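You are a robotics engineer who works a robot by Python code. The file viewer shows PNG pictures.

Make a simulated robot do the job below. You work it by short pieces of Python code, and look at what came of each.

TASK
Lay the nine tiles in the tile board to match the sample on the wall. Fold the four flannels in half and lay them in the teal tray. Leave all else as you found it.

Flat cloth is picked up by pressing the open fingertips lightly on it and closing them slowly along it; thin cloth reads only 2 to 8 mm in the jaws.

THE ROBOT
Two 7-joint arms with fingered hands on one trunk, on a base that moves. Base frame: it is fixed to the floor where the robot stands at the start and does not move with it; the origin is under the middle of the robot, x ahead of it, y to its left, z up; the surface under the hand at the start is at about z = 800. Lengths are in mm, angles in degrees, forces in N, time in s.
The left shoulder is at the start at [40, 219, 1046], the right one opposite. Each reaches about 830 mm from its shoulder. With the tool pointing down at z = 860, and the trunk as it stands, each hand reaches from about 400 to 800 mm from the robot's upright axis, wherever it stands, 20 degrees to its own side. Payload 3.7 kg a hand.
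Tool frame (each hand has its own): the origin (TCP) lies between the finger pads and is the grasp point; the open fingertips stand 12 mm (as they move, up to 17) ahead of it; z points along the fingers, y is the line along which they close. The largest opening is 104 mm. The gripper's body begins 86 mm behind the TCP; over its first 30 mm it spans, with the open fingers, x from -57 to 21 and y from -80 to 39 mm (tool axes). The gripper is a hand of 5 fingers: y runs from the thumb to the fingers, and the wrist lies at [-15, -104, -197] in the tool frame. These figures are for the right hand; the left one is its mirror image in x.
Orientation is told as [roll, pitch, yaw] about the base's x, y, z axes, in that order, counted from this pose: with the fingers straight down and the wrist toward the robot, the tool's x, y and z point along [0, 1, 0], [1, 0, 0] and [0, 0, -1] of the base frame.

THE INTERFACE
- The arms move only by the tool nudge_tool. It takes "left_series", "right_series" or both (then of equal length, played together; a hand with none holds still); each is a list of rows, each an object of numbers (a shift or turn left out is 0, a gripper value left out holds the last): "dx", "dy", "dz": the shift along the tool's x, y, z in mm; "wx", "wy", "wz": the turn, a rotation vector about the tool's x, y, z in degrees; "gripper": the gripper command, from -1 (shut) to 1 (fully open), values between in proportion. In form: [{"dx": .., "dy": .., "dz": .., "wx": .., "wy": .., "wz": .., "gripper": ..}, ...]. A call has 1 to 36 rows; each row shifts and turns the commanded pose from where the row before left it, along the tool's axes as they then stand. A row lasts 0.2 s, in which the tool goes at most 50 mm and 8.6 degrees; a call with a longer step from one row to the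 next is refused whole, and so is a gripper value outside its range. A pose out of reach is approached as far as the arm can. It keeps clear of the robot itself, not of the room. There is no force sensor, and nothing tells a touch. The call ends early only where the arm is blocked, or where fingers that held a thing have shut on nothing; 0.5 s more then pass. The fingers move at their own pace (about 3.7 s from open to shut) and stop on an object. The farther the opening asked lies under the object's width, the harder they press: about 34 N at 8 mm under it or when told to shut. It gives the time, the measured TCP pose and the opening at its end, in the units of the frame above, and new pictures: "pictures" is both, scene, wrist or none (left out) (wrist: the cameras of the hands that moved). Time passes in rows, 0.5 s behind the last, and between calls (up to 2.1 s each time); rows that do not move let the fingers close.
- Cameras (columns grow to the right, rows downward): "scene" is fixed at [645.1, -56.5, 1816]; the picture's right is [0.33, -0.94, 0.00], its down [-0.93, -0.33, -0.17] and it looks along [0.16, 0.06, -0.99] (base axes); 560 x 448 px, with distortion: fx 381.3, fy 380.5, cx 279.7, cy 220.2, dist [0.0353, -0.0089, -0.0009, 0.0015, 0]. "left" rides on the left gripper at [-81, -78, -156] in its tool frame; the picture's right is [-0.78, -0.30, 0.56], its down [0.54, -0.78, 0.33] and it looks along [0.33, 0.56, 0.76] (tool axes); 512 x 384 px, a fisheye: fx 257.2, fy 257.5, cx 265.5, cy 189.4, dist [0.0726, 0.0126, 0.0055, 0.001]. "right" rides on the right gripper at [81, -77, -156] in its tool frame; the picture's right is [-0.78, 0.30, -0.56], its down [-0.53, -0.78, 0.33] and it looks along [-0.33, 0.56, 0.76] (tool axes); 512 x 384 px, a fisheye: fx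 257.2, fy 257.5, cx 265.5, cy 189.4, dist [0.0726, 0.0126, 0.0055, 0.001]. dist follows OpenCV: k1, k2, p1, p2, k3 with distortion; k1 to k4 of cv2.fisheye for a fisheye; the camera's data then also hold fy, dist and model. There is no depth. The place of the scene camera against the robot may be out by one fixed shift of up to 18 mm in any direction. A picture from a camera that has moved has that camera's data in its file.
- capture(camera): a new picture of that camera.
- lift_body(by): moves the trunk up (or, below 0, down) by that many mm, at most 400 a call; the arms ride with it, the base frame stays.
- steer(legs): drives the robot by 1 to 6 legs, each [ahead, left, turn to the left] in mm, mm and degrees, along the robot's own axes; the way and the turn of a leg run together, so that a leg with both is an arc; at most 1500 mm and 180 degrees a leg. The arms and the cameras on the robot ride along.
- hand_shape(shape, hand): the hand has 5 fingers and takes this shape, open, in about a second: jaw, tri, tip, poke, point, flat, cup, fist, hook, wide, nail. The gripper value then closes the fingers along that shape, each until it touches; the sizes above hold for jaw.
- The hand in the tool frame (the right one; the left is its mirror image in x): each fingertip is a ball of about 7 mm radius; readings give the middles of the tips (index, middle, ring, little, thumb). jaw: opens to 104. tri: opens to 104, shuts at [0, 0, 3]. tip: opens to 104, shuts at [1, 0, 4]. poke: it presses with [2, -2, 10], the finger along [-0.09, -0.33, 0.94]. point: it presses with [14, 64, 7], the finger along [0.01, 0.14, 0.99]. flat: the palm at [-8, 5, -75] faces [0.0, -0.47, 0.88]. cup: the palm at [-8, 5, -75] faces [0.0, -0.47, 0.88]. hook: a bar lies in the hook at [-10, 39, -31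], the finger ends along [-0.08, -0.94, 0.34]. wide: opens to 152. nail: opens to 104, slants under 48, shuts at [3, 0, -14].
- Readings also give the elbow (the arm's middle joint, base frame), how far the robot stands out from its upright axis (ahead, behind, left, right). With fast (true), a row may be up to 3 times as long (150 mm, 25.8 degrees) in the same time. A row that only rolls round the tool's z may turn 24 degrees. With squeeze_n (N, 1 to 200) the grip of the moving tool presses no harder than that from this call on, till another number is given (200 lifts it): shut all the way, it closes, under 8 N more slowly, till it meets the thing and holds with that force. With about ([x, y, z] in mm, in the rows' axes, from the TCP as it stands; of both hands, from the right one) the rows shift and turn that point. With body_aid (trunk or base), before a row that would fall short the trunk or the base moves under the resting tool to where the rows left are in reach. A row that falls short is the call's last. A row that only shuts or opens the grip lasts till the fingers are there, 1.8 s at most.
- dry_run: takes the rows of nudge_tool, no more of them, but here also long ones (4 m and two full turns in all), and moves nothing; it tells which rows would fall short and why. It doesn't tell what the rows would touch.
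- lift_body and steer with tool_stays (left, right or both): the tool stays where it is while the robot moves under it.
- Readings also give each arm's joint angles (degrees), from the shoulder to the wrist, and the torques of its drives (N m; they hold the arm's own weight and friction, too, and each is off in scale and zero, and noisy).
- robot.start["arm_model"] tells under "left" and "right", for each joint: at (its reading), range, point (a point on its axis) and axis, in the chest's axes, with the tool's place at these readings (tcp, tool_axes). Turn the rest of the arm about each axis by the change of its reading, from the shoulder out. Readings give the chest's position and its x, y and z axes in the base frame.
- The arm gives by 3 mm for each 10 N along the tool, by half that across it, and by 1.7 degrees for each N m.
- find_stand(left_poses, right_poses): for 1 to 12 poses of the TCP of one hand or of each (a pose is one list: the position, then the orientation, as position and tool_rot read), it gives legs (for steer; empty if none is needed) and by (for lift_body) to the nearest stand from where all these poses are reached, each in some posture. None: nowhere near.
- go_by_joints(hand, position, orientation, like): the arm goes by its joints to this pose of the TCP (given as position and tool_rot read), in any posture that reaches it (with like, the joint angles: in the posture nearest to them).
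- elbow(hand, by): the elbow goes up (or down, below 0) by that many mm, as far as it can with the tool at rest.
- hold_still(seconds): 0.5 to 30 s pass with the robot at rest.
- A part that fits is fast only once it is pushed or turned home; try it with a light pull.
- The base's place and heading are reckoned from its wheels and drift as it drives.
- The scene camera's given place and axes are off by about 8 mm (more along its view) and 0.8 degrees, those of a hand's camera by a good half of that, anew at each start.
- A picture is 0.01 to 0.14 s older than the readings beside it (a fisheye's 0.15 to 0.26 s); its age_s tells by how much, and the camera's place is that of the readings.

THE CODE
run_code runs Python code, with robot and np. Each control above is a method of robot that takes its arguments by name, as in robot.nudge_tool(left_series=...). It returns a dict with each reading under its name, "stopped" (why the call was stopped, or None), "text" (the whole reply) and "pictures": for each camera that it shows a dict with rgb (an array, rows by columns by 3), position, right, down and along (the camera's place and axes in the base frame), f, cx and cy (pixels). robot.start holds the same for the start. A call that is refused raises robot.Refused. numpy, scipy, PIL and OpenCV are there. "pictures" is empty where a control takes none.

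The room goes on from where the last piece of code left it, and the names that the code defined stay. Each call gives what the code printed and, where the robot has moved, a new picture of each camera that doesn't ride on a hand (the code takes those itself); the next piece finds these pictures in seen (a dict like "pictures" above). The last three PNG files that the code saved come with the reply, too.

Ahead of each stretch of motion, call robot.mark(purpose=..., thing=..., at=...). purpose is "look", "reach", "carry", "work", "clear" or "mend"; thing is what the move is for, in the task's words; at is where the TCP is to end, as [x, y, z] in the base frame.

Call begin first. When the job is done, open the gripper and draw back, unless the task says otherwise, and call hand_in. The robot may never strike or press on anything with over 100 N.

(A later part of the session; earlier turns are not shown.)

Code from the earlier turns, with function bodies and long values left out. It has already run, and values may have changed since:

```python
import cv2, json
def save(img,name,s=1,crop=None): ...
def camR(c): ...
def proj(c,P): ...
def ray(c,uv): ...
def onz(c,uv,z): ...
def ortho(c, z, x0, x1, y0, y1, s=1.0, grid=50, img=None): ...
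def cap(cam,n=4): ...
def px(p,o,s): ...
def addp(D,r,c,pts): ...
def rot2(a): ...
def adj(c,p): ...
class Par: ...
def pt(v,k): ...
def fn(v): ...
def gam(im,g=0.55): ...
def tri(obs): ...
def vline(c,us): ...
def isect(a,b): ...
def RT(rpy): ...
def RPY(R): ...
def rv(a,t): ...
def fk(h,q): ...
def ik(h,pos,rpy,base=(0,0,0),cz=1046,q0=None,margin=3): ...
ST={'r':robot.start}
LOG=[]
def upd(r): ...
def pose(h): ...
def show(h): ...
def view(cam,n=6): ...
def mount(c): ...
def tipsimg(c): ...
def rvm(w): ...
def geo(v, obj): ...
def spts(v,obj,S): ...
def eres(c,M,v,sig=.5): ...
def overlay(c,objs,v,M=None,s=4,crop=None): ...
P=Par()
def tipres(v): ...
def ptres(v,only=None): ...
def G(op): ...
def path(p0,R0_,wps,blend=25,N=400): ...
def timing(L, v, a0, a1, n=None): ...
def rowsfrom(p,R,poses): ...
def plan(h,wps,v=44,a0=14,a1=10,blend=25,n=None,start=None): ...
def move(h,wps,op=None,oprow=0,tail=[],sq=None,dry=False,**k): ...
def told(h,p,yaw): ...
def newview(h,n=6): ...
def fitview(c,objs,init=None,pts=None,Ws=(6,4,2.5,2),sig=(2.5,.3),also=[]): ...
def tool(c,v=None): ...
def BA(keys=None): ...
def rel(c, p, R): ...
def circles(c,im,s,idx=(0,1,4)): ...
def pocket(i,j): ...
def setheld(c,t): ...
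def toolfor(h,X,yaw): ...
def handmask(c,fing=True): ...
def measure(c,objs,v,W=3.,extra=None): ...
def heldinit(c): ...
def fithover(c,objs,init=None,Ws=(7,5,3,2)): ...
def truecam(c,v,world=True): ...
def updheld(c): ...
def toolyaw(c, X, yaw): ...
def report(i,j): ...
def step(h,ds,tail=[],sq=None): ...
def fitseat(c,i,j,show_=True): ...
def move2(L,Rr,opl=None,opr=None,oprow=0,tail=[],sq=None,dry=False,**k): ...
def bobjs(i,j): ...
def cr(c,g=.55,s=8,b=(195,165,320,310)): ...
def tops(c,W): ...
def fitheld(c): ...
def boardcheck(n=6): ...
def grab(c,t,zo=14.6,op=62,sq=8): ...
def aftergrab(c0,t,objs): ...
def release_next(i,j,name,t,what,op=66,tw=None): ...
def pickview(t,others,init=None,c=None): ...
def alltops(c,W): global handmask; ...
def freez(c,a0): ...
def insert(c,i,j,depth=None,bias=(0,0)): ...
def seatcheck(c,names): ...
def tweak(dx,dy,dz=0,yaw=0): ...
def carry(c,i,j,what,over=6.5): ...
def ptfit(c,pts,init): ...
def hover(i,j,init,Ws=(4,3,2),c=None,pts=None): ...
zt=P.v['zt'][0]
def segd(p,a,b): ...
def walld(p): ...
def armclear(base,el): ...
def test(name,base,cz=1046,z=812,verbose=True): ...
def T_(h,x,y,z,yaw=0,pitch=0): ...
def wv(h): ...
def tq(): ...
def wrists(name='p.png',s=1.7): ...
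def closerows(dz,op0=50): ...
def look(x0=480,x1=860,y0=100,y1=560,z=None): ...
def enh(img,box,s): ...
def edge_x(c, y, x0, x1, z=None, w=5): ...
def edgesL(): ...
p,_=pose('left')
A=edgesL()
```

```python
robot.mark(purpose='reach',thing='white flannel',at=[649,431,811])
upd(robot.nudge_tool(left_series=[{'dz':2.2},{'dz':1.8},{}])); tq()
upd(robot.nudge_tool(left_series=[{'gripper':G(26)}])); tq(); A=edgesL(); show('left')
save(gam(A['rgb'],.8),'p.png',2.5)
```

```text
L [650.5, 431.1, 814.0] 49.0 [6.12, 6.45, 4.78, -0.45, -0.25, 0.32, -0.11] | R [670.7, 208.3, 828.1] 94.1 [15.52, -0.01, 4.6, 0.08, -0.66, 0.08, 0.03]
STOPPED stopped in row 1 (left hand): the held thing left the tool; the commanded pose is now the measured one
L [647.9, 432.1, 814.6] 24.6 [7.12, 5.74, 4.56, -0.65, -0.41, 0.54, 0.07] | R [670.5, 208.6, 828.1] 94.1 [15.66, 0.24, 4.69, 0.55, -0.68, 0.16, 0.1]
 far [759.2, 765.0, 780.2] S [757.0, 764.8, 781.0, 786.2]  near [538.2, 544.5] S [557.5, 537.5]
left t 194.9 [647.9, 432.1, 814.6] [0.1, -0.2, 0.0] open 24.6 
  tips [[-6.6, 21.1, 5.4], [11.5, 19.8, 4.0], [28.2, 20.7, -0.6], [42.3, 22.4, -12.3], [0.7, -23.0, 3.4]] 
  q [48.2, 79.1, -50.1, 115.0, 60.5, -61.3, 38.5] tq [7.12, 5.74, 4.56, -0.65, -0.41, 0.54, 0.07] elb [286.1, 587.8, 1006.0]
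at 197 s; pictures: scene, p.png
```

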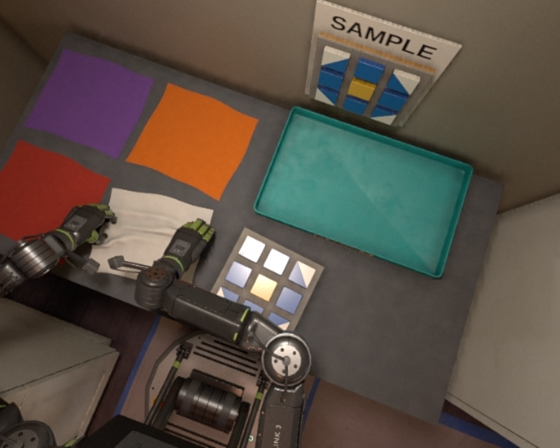

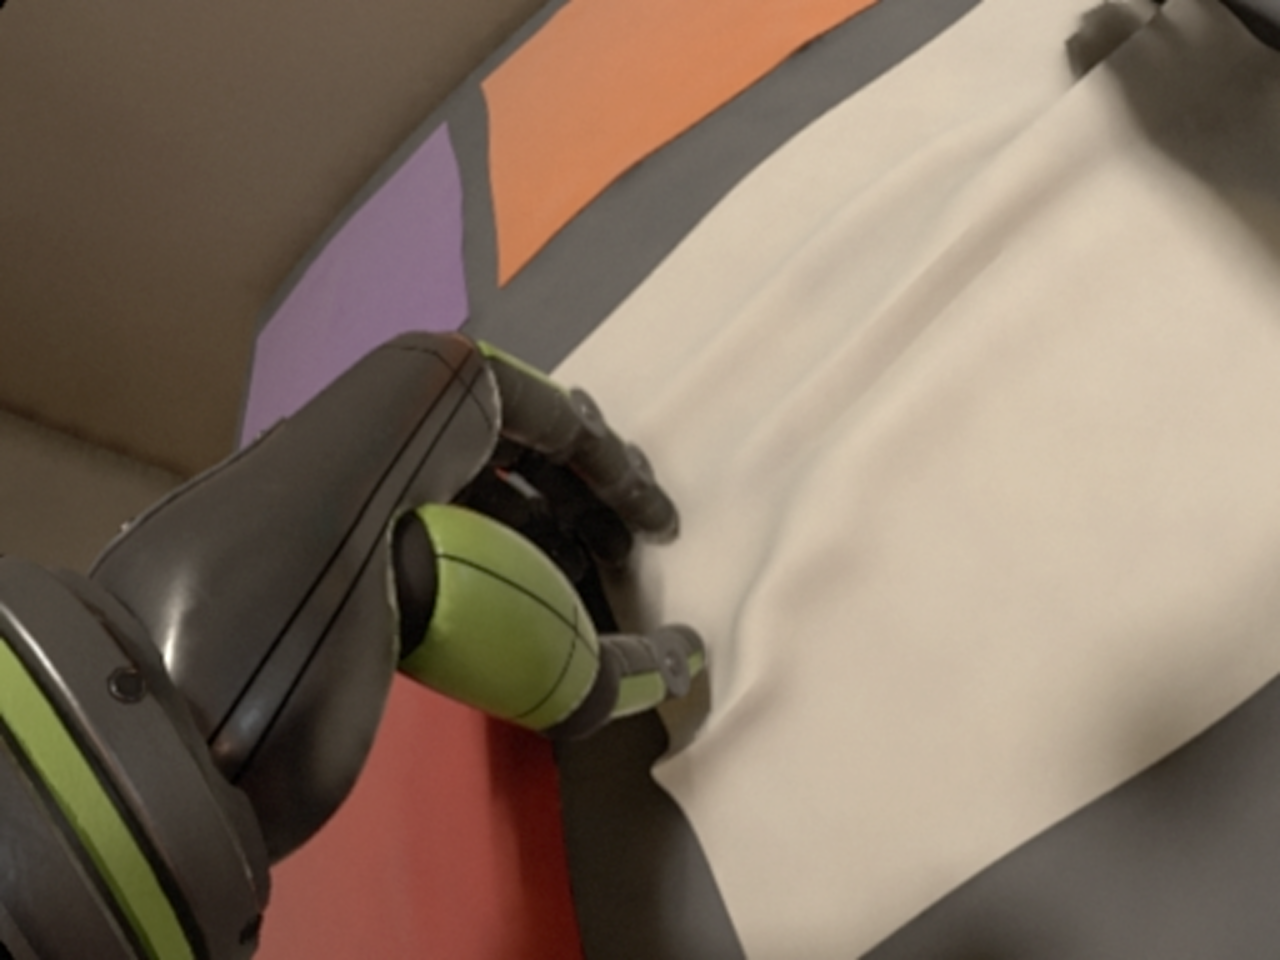

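```python
AM=robot.start['arm_model']
np.set_printoptions(precision=2,suppress=True,linewidth=170)
def jac(h,q):
    x,R,pts,ax=fk(h,np.array(q,float)); return x,R,pts,ax
for h in ('left','right'):
    q=ST['r'][h+'_joint angles']; x,R,pts,ax=jac(h,q)
    for nm,loc in (('thumb',[0,-31,11]),('fingers',[0,31,11])):
        c=x+R@np.array(loc,float); Jv=np.cross(ax,c-pts)/1000
        print(h,nm,'per 10 N up',-10*Jv[:,2],' per 10N +x',-10*Jv[:,0])
for l in LOG:
    if l['time_s']>126: print(l['time_s'],'L',l['left_position'],l['left_tool_rot'],l['left_opening'],l['left_joint torques'])
for l in LOG:
    if l['time_s']>126: print(l['time_s'],'R',l['right_position'],l['right_tool_rot'],l['right_opening'],l['right_joint torques'])
print(ST['r']['text'])
```

```text
left thumb per 10 N up [-3.95 -1.   -3.67 -0.46  0.29 -0.66 -0.09]  per 10N +x [-2.41  1.13 -2.17  1.32  1.14 -1.57 -0.12]
left fingers per 10 N up [-4.57 -1.   -4.28 -0.54  0.63 -1.14 -0.09]  per 10N +x [-2.4   1.13 -2.17  1.32  1.14 -1.56 -0.12]
right thumb per 10 N up [-4.18  0.08 -3.12 -0.01  0.74  0.13 -0.09]  per 10N +x [-2.28 -3.66  0.2   3.16  2.07 -0.08 -0.12]
right fingers per 10 N up [-4.8   0.08 -3.04  0.01  1.36  0.13 -0.09]  per 10N +x [-2.27 -3.65  0.2   3.15  2.07 -0.08 -0.12]
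127.5 L [656.2, 432.4, 837.2] [0.0, 0.0, 0.0] 49.7 [8.73, 7.13, 6.23, -0.11, -0.37, 0.48, -0.08]
128.7 L [657.2, 433.1, 813.9] [0.0, -0.1, -0.1] 49.7 [6.94, 6.81, 5.3, 0.68, -0.16, 0.55, -0.05]
134.1 L [657.0, 434.1, 813.6] [0.0, -0.1, 0.0] 0.0 [7.28, 5.6, 4.78, 0.92, 0.07, 0.19, 0.02]
140.2 L [656.4, 433.3, 813.7] [0.0, -0.1, 0.0] 42.8 [6.88, 6.64, 5.17, 0.71, -0.22, 0.39, 0.04]
142.8 L [656.6, 433.0, 813.8] [0.0, -0.4, 0.0] 48.3 [4.54, 5.96, 2.55, 0.61, 0.23, 0.1, 0.0]
144.3 L [655.6, 432.3, 814.2] [-0.3, -0.3, -0.1] 44.9 [6.83, 6.93, 5.0, 0.26, -0.47, 0.66, 0.07]
153.5 L [657.3, 432.3, 814.0] [-0.4, -0.4, -0.1] 36.1 [7.09, 7.19, 4.75, 0.55, -0.29, 0.37, 0.03]
154.5 L [657.3, 432.7, 813.6] [-0.4, -0.5, -0.1] 28.3 [7.96, 6.74, 5.22, 0.11, -0.16, 0.29, -0.1]
158.5 L [656.9, 432.0, 813.5] [-0.4, -0.4, -0.1] 0.0 [7.14, 7.95, 5.22, -0.43, -0.38, 0.35, -0.04]
163.9 L [656.7, 432.3, 813.6] [-0.4, -0.4, -0.1] 0.0 [8.11, 7.22, 5.41, -0.09, -0.34, 0.37, -0.02]
176.6 L [654.2, 432.8, 831.8] [0.0, -0.1, 0.0] 0.0 [7.74, 7.36, 5.73, 0.28, -0.27, 0.46, -0.01]
177.6 L [654.1, 433.0, 831.4] [0.0, -0.1, 0.0] 95.5 [8.22, 6.93, 5.74, 0.53, -0.36, 0.68, 0.02]
178.6 L [654.2, 432.9, 831.5] [0.0, -0.1, 0.0] 97.3 [8.01, 6.91, 6.2, 0.1, -0.31, 0.58, 0.05]
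184.0 L [648.6, 430.9, 826.3] [0.1, -0.1, 0.0] 59.8 [8.01, 6.71, 5.97, 0.13, -0.3, 0.58, 0.01]
185.0 L [649.5, 431.4, 816.2] [0.0, -0.1, -0.1] 64.9 [7.29, 7.67, 5.95, 0.01, -0.26, 0.66, -0.03]
188.0 L [649.7, 431.0, 815.7] [0.0, -0.1, 0.0] 57.3 [8.42, 7.14, 5.49, 0.3, -0.3, 0.63, -0.03]
191.0 L [649.8, 431.2, 814.9] [0.0, -0.1, 0.0] 46.0 [7.72, 7.47, 5.91, 0.22, -0.35, 0.63, 0.01]
193.2 L [650.5, 431.1, 814.0] [0.1, -0.4, -0.1] 49.0 [6.12, 6.45, 4.78, -0.45, -0.25, 0.32, -0.11]
194.9 L [647.9, 432.1, 814.6] [0.1, -0.2, 0.0] 24.6 [7.12, 5.74, 4.56, -0.65, -0.41, 0.54, 0.07]
127.5 R [650.0, 205.0, 833.3] [-0.2, 0.1, 0.4] 49.5 [15.68, 1.08, 4.7, -0.02, -0.63, 0.17, 0.07]
128.7 R [650.9, 206.0, 810.1] [0.0, -0.2, -0.1] 49.5 [14.86, 0.7, 4.2, 0.23, -0.74, 0.14, 0.11]
134.1 R [651.0, 206.3, 809.4] [0.0, -0.4, -0.1] 6.2 [14.6, 0.81, 3.76, 0.64, -0.37, 0.13, 0.09]
140.2 R [650.8, 206.1, 808.1] [0.0, -0.3, -0.1] 32.4 [14.79, 0.81, 3.9, 0.26, -0.49, 0.22, 0.1]
142.8 R [673.2, 206.1, 809.7] [0.1, -0.7, -0.1] 49.7 [12.7, -0.01, 2.09, 0.67, 0.34, 0.27, 0.04]
144.3 R [673.5, 206.2, 810.4] [0.0, -0.9, -0.1] 46.0 [14.14, 0.73, 3.79, 0.56, -0.29, 0.07, 0.08]
153.5 R [675.4, 206.7, 810.8] [0.0, -1.0, 0.0] 48.3 [14.95, 0.89, 4.27, 0.45, -0.52, 0.16, 0.08]
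154.5 R [674.9, 206.8, 810.7] [0.0, -1.0, -0.1] 48.5 [15.55, -0.21, 4.15, 0.38, -0.46, 0.3, 0.07]
158.5 R [674.9, 206.8, 810.7] [0.0, -1.0, -0.1] 48.5 [15.27, -0.12, 4.17, 0.38, -0.39, 0.22, 0.05]
163.9 R [674.9, 207.0, 810.9] [0.0, -1.1, 0.0] 48.1 [14.94, 0.32, 3.81, 0.5, -0.41, 0.27, 0.07]
176.6 R [670.9, 208.6, 827.9] [0.1, 0.0, -0.1] 55.0 [16.07, 0.07, 4.74, 0.04, -0.56, 0.15, 0.05]
177.6 R [670.9, 208.7, 827.9] [0.1, 0.0, -0.1] 55.2 [15.7, 0.66, 4.61, 0.3, -0.64, 0.14, 0.08]
178.6 R [670.9, 208.7, 827.8] [0.1, 0.0, -0.1] 93.8 [15.84, 0.69, 4.68, 0.36, -0.73, 0.16, 0.06]
184.0 R [670.9, 208.6, 827.8] [0.1, 0.0, -0.1] 94.1 [15.77, 0.4, 4.46, 0.33, -0.69, 0.14, 0.08]
185.0 R [670.8, 208.6, 827.9] [0.1, 0.0, -0.1] 94.1 [15.75, 0.46, 4.55, 0.31, -0.67, 0.12, 0.07]
188.0 R [670.9, 208.6, 827.9] [0.1, 0.0, -0.1] 94.1 [15.72, 0.49, 4.53, 0.25, -0.66, 0.14, 0.09]
191.0 R [670.9, 208.6, 827.9] [0.1, 0.0, -0.1] 94.1 [15.76, 0.41, 4.63, 0.34, -0.67, 0.15, 0.1]
193.2 R [670.7, 208.3, 828.1] [0.1, 0.0, -0.1] 94.1 [15.52, -0.01, 4.6, 0.08, -0.66, 0.08, 0.03]
194.9 R [670.5, 208.6, 828.1] [0.1, 0.0, -0.1] 94.1 [15.66, 0.24, 4.69, 0.55, -0.68, 0.16, 0.1]
time_s: 194.9
left_position: [647.9, 432.1, 814.6]
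left_tool_rot: [0.1, -0.2, 0.0]
left_opening: 24.6
left_shape: jaw
left_fingertips: [[-6.6, 21.1, 5.4], [11.5, 19.8, 4.0], [28.2, 20.7, -0.6], [42.3, 22.4, -12.3], [0.7, -23.0, 3.4]]
left_joint angles: [48.2, 79.1, -50.1, 115.0, 60.5, -61.3, 38.5]
left_joint torques: [7.12, 5.74, 4.56, -0.65, -0.41, 0.54, 0.07]
left_elbow: [286.1, 587.8, 1006.0]
right_position: [670.5, 208.6, 828.1]
right_tool_rot: [0.1, 0.0, -0.1]
right_opening: 94.1
right_shape: jaw
right_fingertips: [[5.8, 58.1, 3.4], [-10.8, 58.7, 4.0], [-28.3, 59.5, -0.5], [-43.5, 57.2, -18.6], [0.0, -59.1, 1.2]]
right_joint angles: [88.6, -7.0, -92.3, 80.7, -128.2, 86.7, -90.2]
right_joint torques: [15.66, 0.24, 4.69, 0.55, -0.68, 0.16, 0.1]
right_elbow: [534.1, -100.0, 1037.9]
left joints allow a turn about the tool's z of: [190.0, -140.0]
trunk travel left (down, up): [-284.0, 187.0]
robot x, y, heading: [180.3, 59.8, -0.3]
stands out: [570.0, 410.0, 600.0, 280.0]
chest position: [182.3, 62.7, 1046.4]
chest axes: [[1.0, 0.0, -0.0005], [0.0, 1.0, -0.0023], [0.0005, 0.0023, 1.0]]
stopped in row 1 (left hand): the held thing left the tool; the commanded pose is now the measured one
at 197 s; pictures: none, as the robot has not moved
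```

```python
robot.mark(purpose='mend',thing='white flannel',at=[650,431,812])
upd(robot.nudge_tool(left_series=[{'dz':3.0,'dy':2},{'gripper':G(70)}])); tq(); print(ST['r']['left_tool_rot']); A=edgesL(); show('left')
save(gam(A['rgb'],.8),'p.png',2.5)
```

```text
L [653.2, 430.9, 812.0] 29.4 [5.21, 8.48, 3.91, 0.65, -0.09, -0.27, -0.05] | R [671.4, 208.5, 827.5] 94.1 [16.21, 0.81, 4.74, 0.73, -0.7, 0.21, 0.13]
[0.1, -0.5, -0.2]
 far [748.8, 758.0, 778.0] S [760.0, 765.5, 778.5, 749.0]  near [555.0, 553.8] S [557.8, 551.5]
left t 198.3 [653.2, 430.9, 812.0] [0.1, -0.5, -0.2] open 29.4 
  tips [[-5.2, 13.2, 2.5], [11.1, 23.1, 2.1], [27.2, 25.4, 0.3], [42.8, 24.8, -11.8], [-2.7, 0.2, -4.9]] 
  q [48.1, 78.4, -50.2, 114.4, 59.9, -61.0, 38.4] tq [5.21, 8.48, 3.91, 0.65, -0.09, -0.27, -0.05] elb [289.0, 587.2, 1003.9]
at 200 s; pictures: scene, p.png
```

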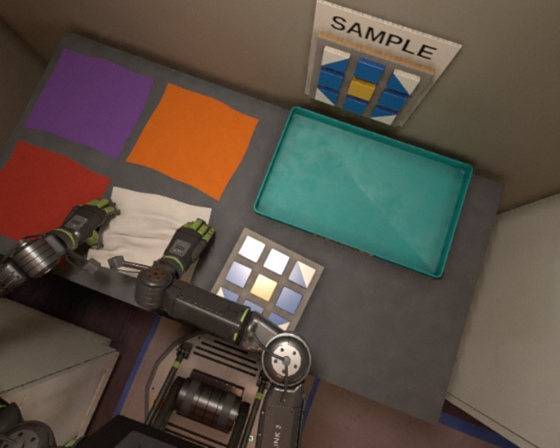

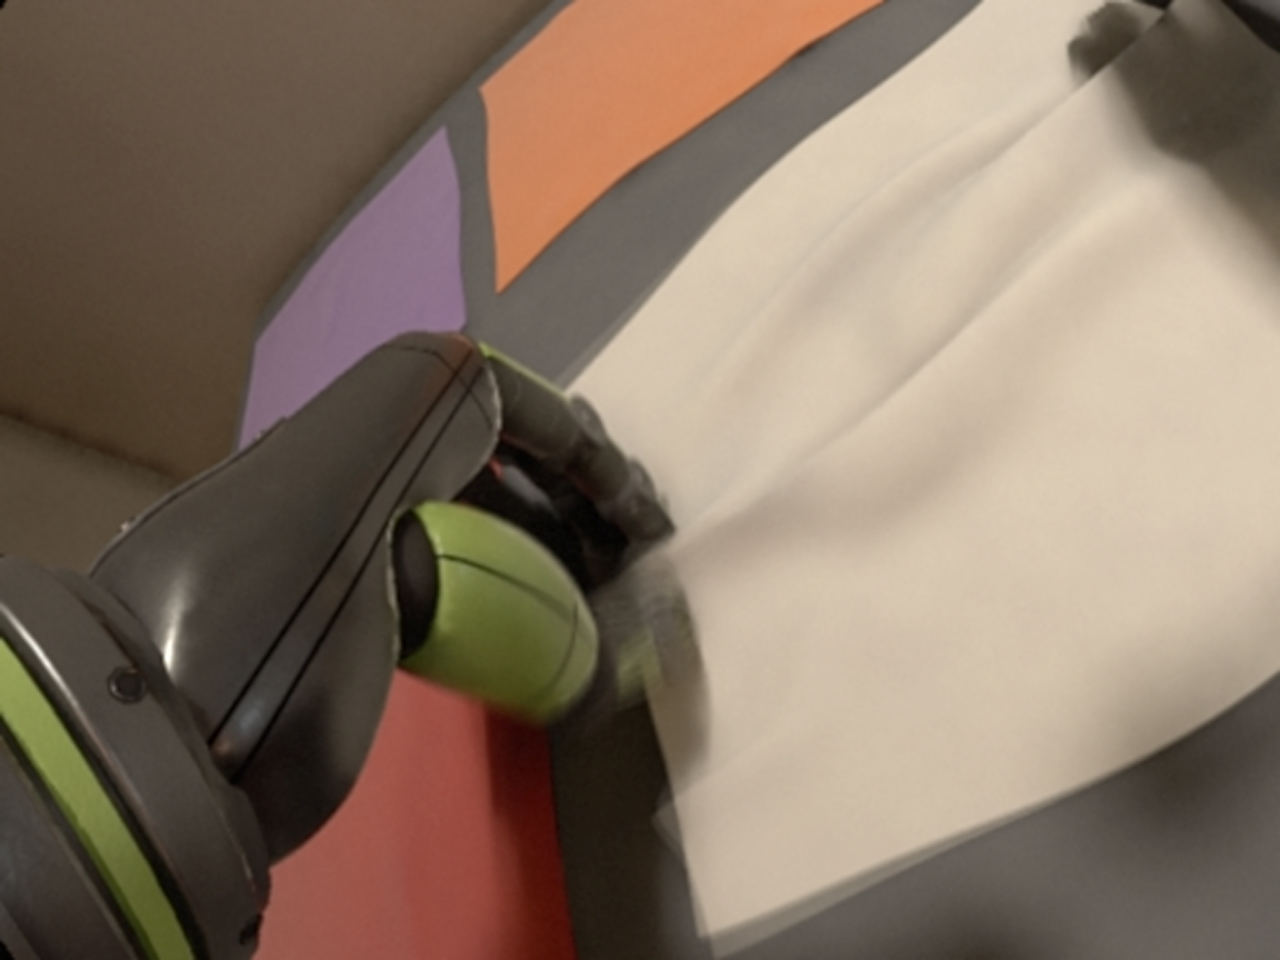

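```python
print(ST['r']['text'][:600])
upd(robot.hold_still(seconds=0.5)); tq(); show('left'); edgesL(); A,B,S=look()
```

```text
time_s: 198.3
left_position: [653.2, 430.9, 812.0]
left_tool_rot: [0.1, -0.5, -0.2]
left_opening: 29.4
left_shape: jaw
left_fingertips: [[-5.2, 13.2, 2.5], [11.1, 23.1, 2.1], [27.2, 25.4, 0.3], [42.8, 24.8, -11.8], [-2.7, 0.2, -4.9]]
left_joint angles: [48.1, 78.4, -50.2, 114.4, 59.9, -61.0, 38.4]
left_joint torques: [5.21, 8.48, 3.91, 0.65, -0.09, -0.27, -0.05]
left_elbow: [289.0, 587.2, 1003.9]
right_position: [671.4, 208.5, 827.5]
right_tool_rot: [0.1, 0.0, -0.1]
right_opening: 94.1
right_shape: jaw
right_fingertips: [[5.8, 58.1, 3.4], [-10.8, 58.7, 4.0], [-28.3, 59.5, -0.5], [-43.5, 57.2, 
L [652.7, 431.3, 813.4] 67.2 [4.97, 6.99, 2.66, -0.2, 0.26, -0.68, -0.12] | R [670.8, 208.4, 828.0] 94.1 [15.56, 0.21, 4.58, 0.22, -0.66, 0.12, 0.09]
left t 202.3 [652.7, 431.3, 813.4] [0.1, -0.7, -0.2] open 67.2 
  tips [[-6.2, 42.1, 3.8], [11.7, 41.5, 3.7], [27.8, 41.5, -0.1], [42.1, 45.3, -13.0], [0.7, -42.4, 3.4]] 
  q [48.1, 78.5, -50.1, 114.5, 59.9, -60.9, 38.4] tq [4.97, 6.99, 2.66, -0.2, 0.26, -0.68, -0.12] elb [288.0, 587.2, 1004.2]
 far [759.5, 765.0, 778.5] S [757.8, 765.0, 778.8, 748.5]  near [552.0, 553.0] S [547.0, 551.2]
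at 206 s; pictures: scene, p.png, s.png
```

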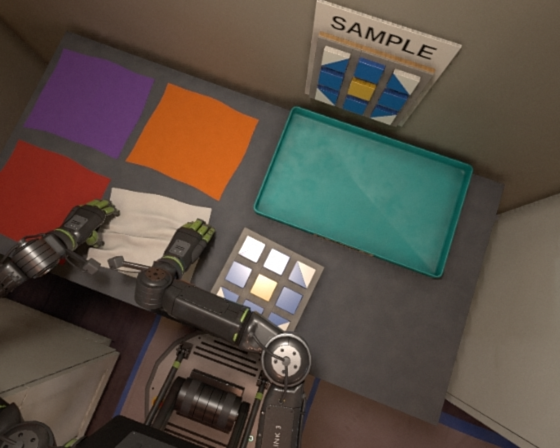

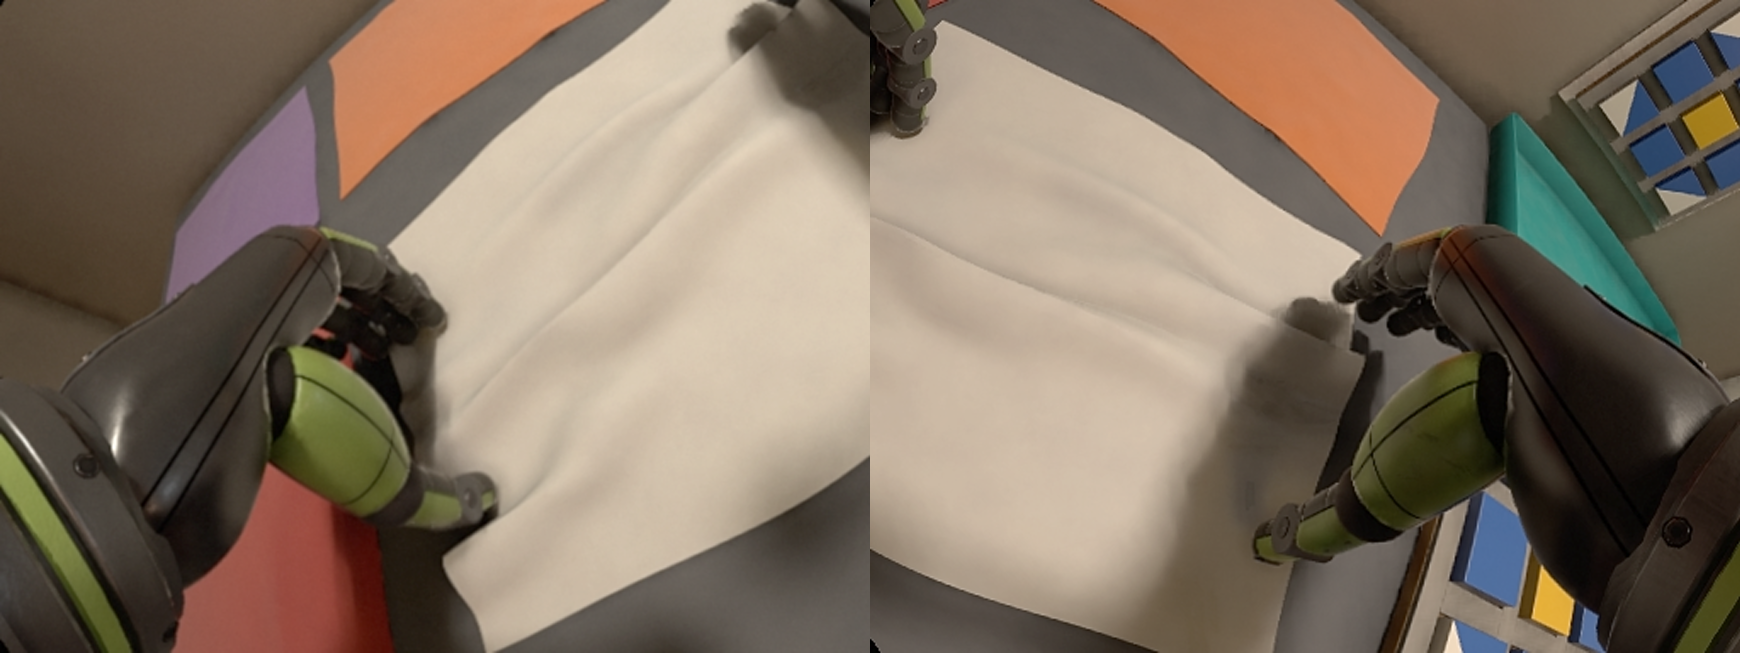

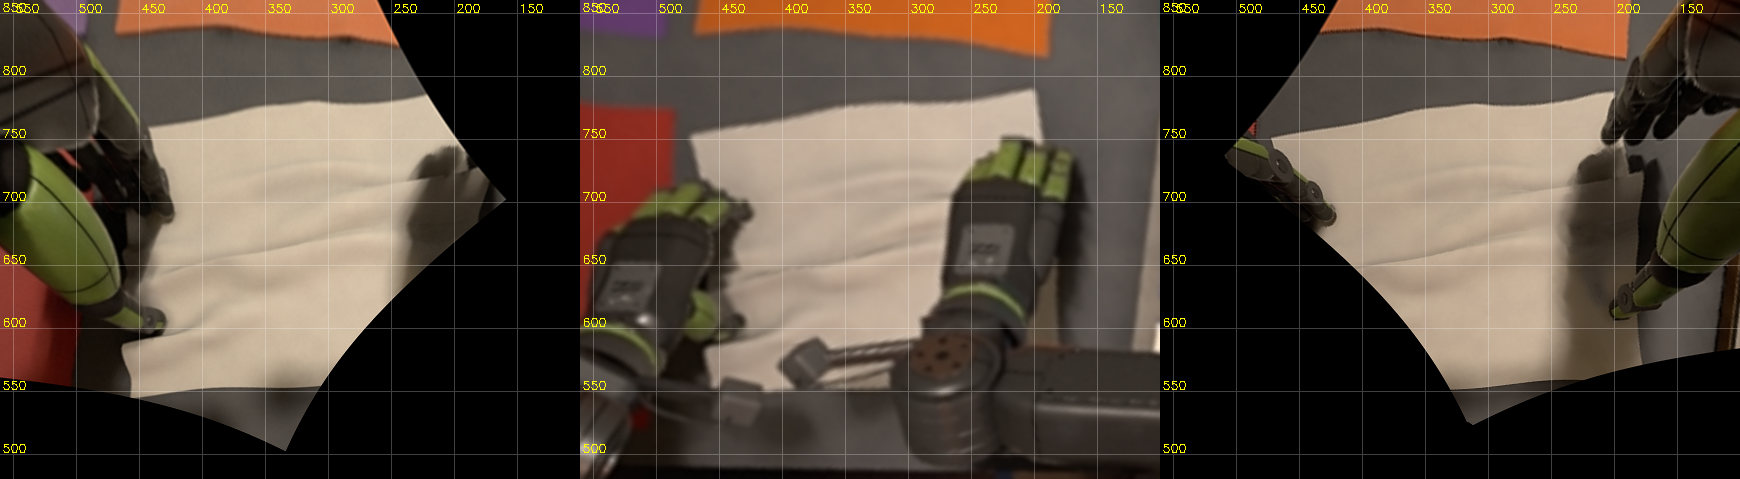

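```python
robot.mark(purpose='reach',thing='white flannel',at=[643,431,811])
r=upd(robot.nudge_tool(left_series=[{'dz':-5},{'dy':-5,'gripper':G(50)},{'dy':-4,'wx':-.5},{},{}]))
tq(); A=edgesL(); show('left'); save(gam(A['rgb'],.8),'a.png',2)
p,R=pose('left'); d=p[2]-810.0
r=upd(robot.nudge_tool(left_series=[{'dz':d*.6},{'dz':d*.4},{},{'gripper':-1},{},{}]))
tq(); edgesL(); show('left'); A,B,S=look()
```

```text
L [641.8, 431.6, 815.4] 48.5 [8.24, 7.68, 5.91, 0.35, -0.4, 0.51, 0.03] | R [670.9, 208.6, 828.0] 94.1 [15.69, 0.71, 4.59, 0.43, -0.69, 0.13, 0.06]
 far [755.5, 762.8, 779.0] S [751.8, 762.5, 778.8, 749.2]  near [552.5, 553.8] S [548.0, 551.2]
left t 208.0 [641.8, 431.6, 815.4] [0.2, -0.7, 0.0] open 48.5 
  tips [[-6.9, 32.8, 4.1], [10.8, 32.7, 4.1], [28.3, 31.7, -0.1], [43.4, 35.1, -11.9], [-0.8, -31.7, 2.9]] 
  q [47.3, 80.7, -50.0, 116.9, 60.0, -60.4, 39.7] tq [8.24, 7.68, 5.91, 0.35, -0.4, 0.51, 0.03] elb [279.0, 590.0, 1010.9]
L [643.3, 431.7, 814.1] 7.6 [3.98, 7.16, 2.51, 0.18, 0.2, -0.48, -0.18] | R [670.8, 208.3, 828.1] 94.1 [15.44, 0.06, 4.55, 0.03, -0.66, 0.13, 0.05]
 far [744.8, 745.0, 769.5] S [782.8, 741.5, 768.5, 739.8]  near [553.0, 553.8] S [549.0, 551.8]
left t 213.4 [643.3, 431.7, 814.1] [0.2, -1.1, 0.0] open 7.6 
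  tips [[-6.2, 8.7, 4.4], [11.6, 9.4, 0.9], [28.3, 5.5, 1.1], [42.5, 7.1, -12.0], [-0.4, -6.2, -1.1]] 
  q [47.0, 80.6, -50.0, 116.6, 59.5, -59.6, 39.9] tq [3.98, 7.16, 2.51, 0.18, 0.2, -0.48, -0.18] elb [279.0, 590.0, 1010.9]
at 217 s; pictures: scene, a.png, p.png, s.png
```

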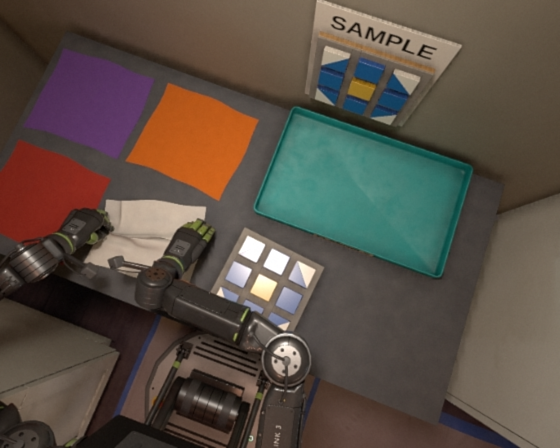

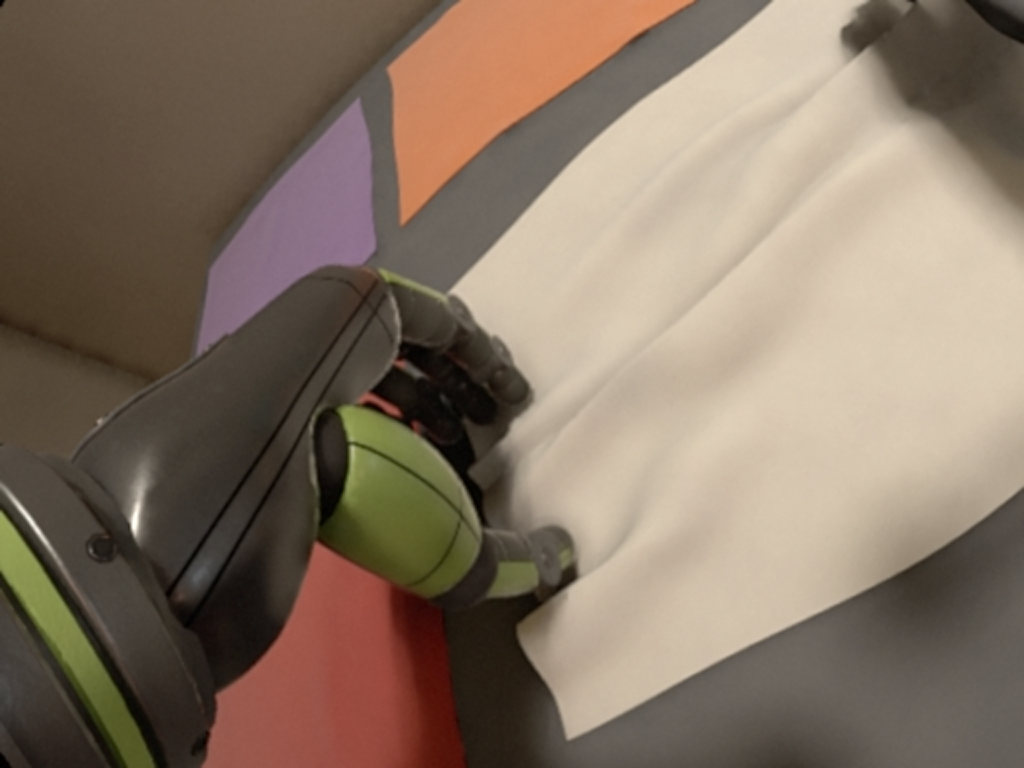

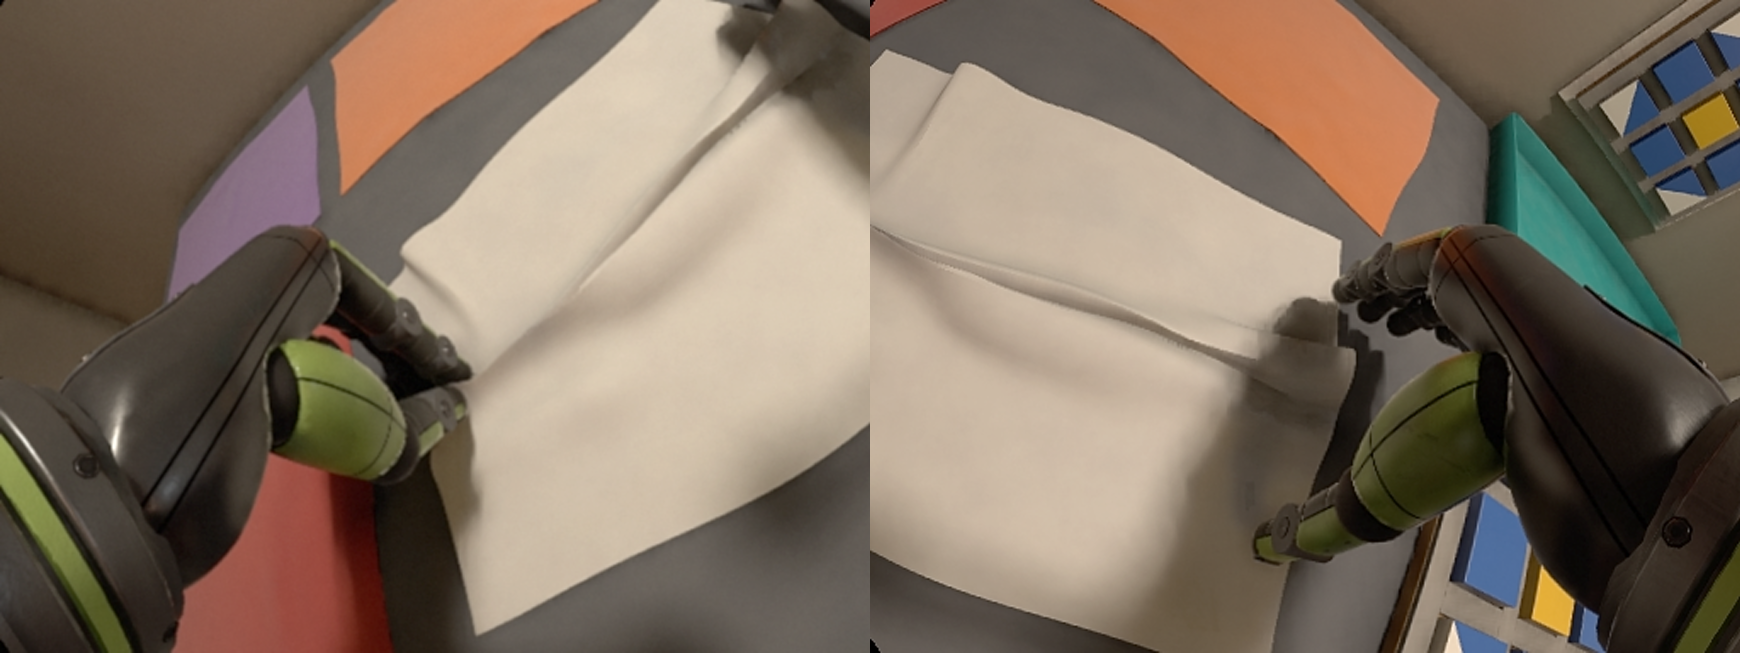

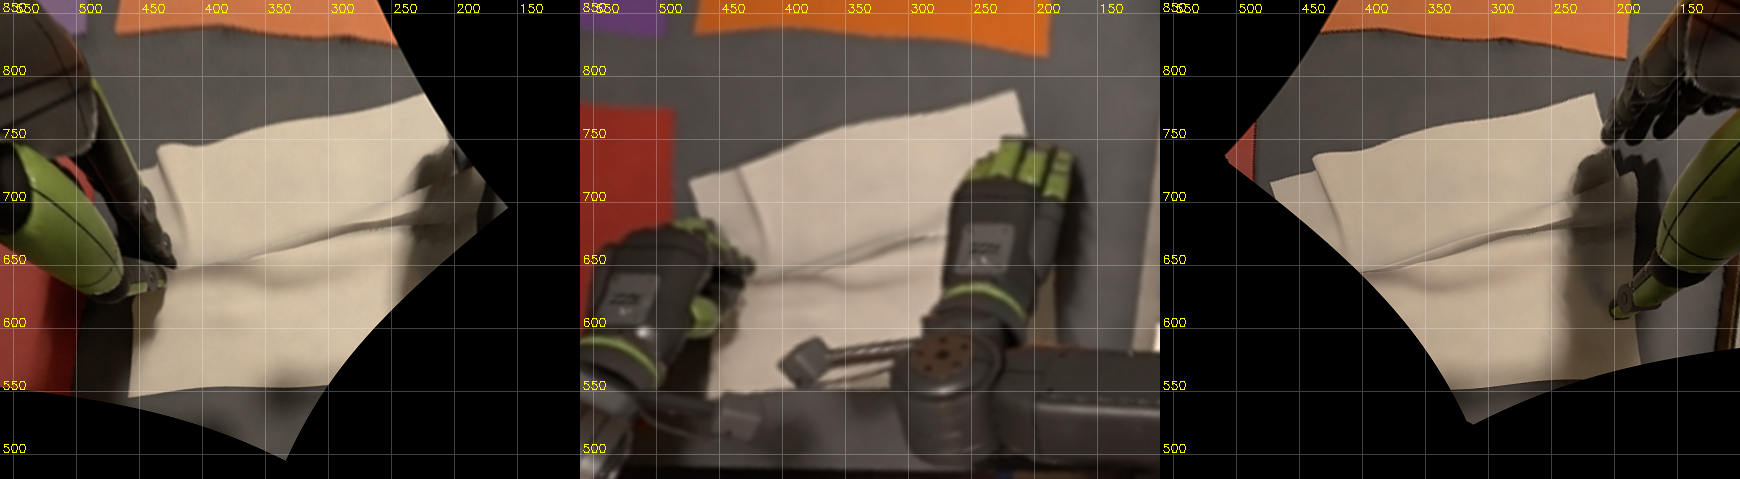

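```python
robot.mark(purpose='reach',thing='white flannel',at=[678,206,809])
p,R=pose('right')
rows=rowsfrom(p,R,[(np.array([674,207,830.]),RT([0,-.3,0]))]); rows[0]['gripper']=G(41)
rows+=[{}]*4
rows+=rowsfrom(np.array([674,207,830.]),RT([0,-.3,0]),[(np.array([676,206.5,829.]),RT([0,-.5,0])),(np.array([677,206,827.]),RT([0,-.5,0])),(np.array([677.5,206,823.]),RT([0,-.5,0])),(np.array([677.5,206,818.]),RT([0,-.5,0])),(np.array([677.5,206,813.]),RT([0,-.5,0])),(np.array([677.5,206,809.]),RT([0,-.5,0])),(np.array([677.5,206,806.]),RT([0,-.5,0]))])
upd(robot.nudge_tool(right_series=rows)); tq(); show('right'); B=wv('right'); save(gam(B['rgb'],.7),'a.png',2)
upd(robot.nudge_tool(right_series=[{'gripper':-1},{},{}])); tq(); show('right'); A,B,S=look()
```

```text
L [643.2, 431.3, 814.6] 0.0 [3.78, 7.07, 2.01, -0.24, 0.1, -0.66, -0.17] | R [678.0, 206.7, 810.1] 41.4 [12.44, -0.38, 2.28, 1.03, 0.4, 0.28, 0.03]
right t 220.2 [678.0, 206.7, 810.1] [0.4, -0.8, -0.1] open 41.4 
  tips [[6.1, 27.4, 3.6], [-11.2, 28.2, 3.9], [-27.9, 27.6, -0.1], [-42.3, 30.0, -11.7], [0.4, -28.4, 3.9]] 
  q [87.0, -6.8, -94.1, 79.7, -130.2, 84.3, -89.6] tq [12.44, -0.38, 2.28, 1.03, 0.4, 0.28, 0.03] elb [533.9, -100.9, 1029.0]
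L [643.4, 431.3, 814.5] 0.0 [3.08, 7.5, 1.93, 0.13, 0.25, -0.56, -0.28] | R [678.4, 206.8, 808.8] 7.6 [13.42, 0.33, 2.75, 0.84, 0.32, 0.19, 0.01]
right t 222.5 [678.4, 206.8, 808.8] [0.4, -0.7, -0.1] open 7.6 
  tips [[4.5, 9.8, 3.0], [-10.6, 5.5, 2.5], [-28.1, 4.2, 0.7], [-43.2, 6.4, -12.6], [0.4, -5.1, -1.6]] 
  q [86.9, -6.8, -94.2, 79.6, -130.2, 84.2, -89.7] tq [13.42, 0.33, 2.75, 0.84, 0.32, 0.19, 0.01] elb [533.9, -100.9, 1029.0]
at 224 s; pictures: scene, a.png, p.png, s.png
```

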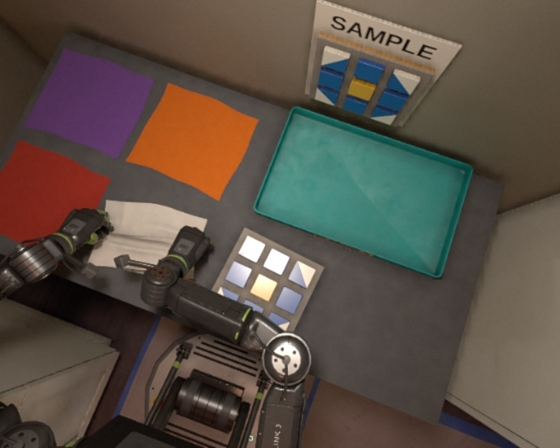

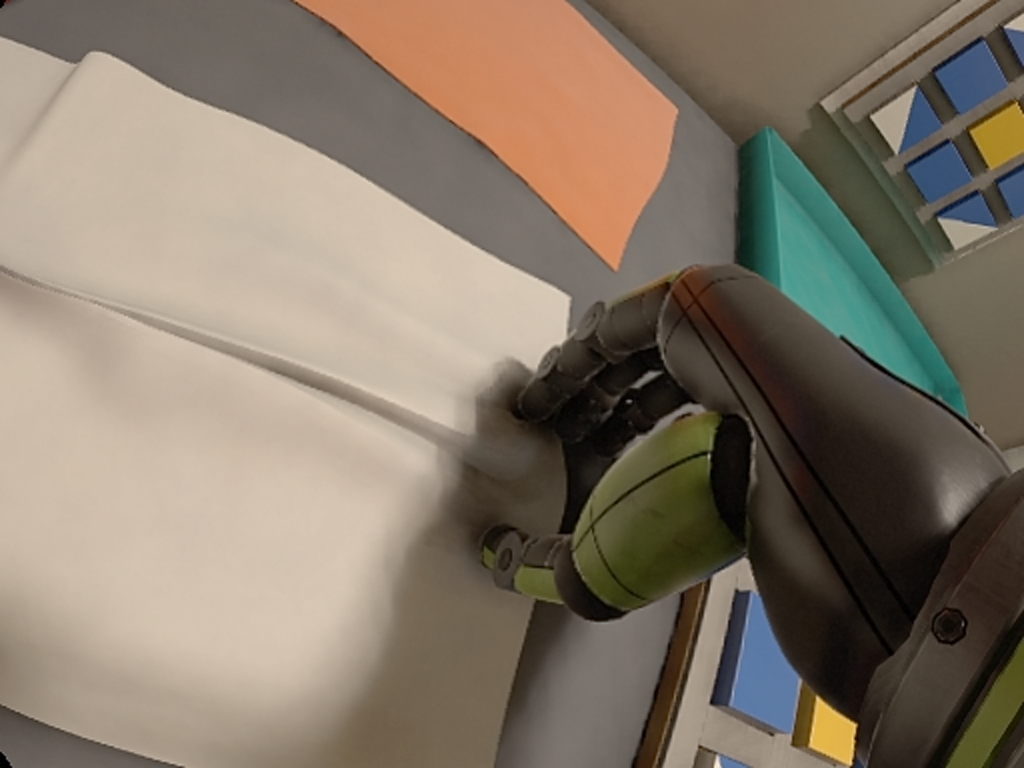

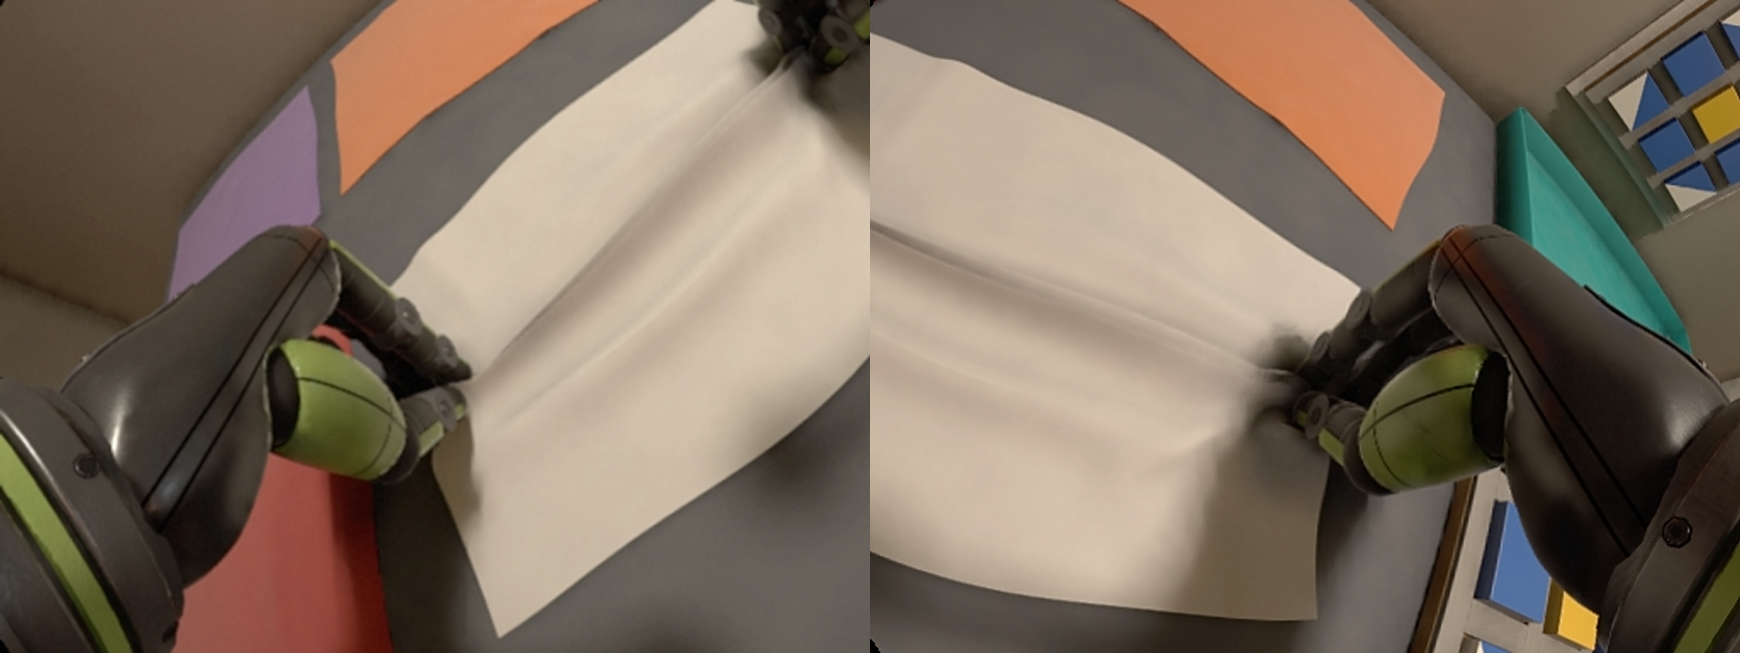

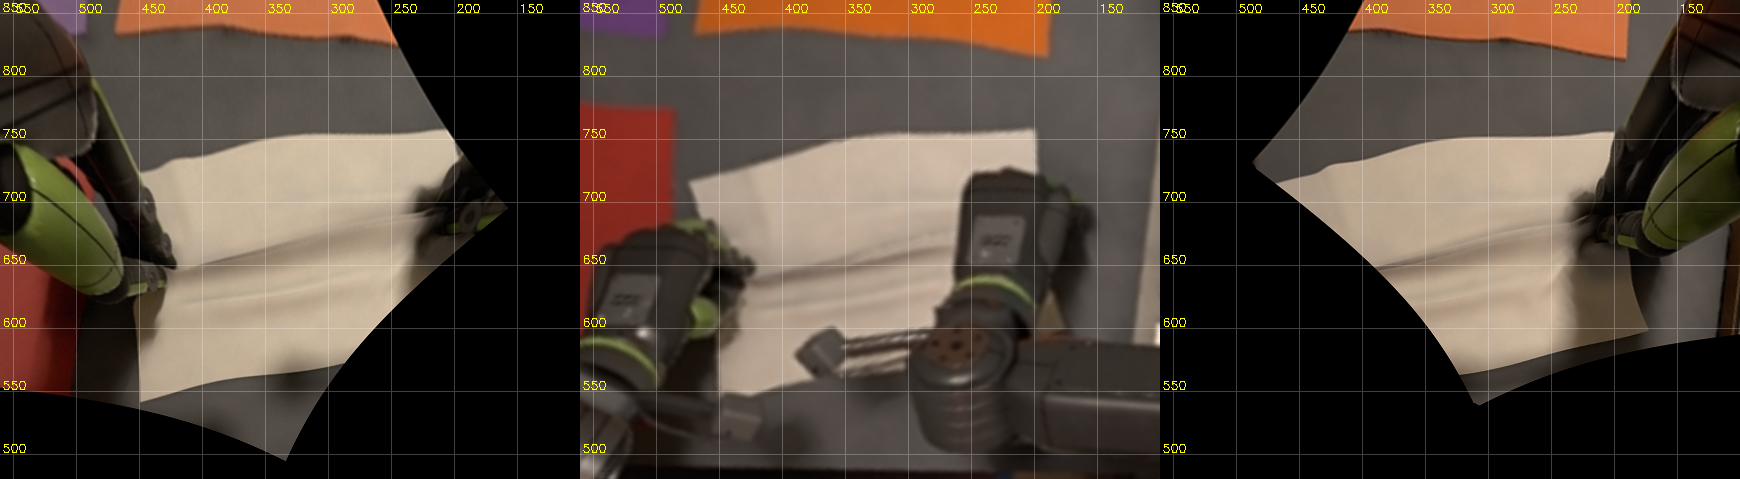

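```python
print(ST['r']['left_fingertips'])
robot.mark(purpose='work',thing='white flannel (fold in half)',at=[660,320,960])
r=move2([(np.array([646,431.5,850.]),RT([0,-.5,0])),(np.array([664,433,966.]),RT([0,0,0]))],[(np.array([676,206,846.]),RT([0,-.5,0])),(np.array([659,204,964.]),RT([0,0,0]))],v=20,a0=5,a1=6)
tq(); show('left'); show('right'); A,B=wrists(); S=view('scene',4); save(gam(S['rgb'],.8),'sc.png',2.5)
```

```text
[[-7.9, 7.5, 5.8], [10.0, 7.1, 3.0], [28.7, 0.2, 0.9], [41.9, 1.9, -12.8], [-1.1, -5.9, 0.1]]
L [664.3, 433.9, 960.4] 0.0 [8.91, 4.99, 5.44, 0.27, -0.34, 0.63, -0.04] | R [658.6, 204.6, 961.6] 0.0 [15.26, 2.43, 4.29, -1.1, -0.69, 0.2, 0.1]
left t 226.6 [664.3, 433.9, 960.4] [-0.1, 0.2, 0.1] open 0.0 
  tips [[-7.9, 7.5, 5.8], [10.4, 5.0, 3.1], [28.7, 0.2, 0.9], [41.9, 1.9, -12.8], [-1.1, -5.9, 0.1]] 
  q [67.8, 70.5, -40.6, 107.8, 71.6, -87.6, 29.7] tq [8.91, 4.99, 5.44, 0.27, -0.34, 0.63, -0.04] elb [337.0, 574.1, 1017.1]
right t 226.6 [658.6, 204.6, 961.6] [-0.2, 0.1, -0.1] open 0.0 
  tips [[6.8, 7.6, 6.3], [-10.9, -1.0, 3.9], [-28.0, -1.2, 1.0], [-43.0, 2.2, -11.8], [3.1, -6.2, 2.2]] 
  q [106.1, -6.5, -86.9, 80.3, -111.4, 91.8, -94.1] tq [15.26, 2.43, 4.29, -1.1, -0.69, 0.2, 0.1] elb [521.9, -103.0, 1135.9]
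at 228 s; pictures: scene, p.png, sc.png
```

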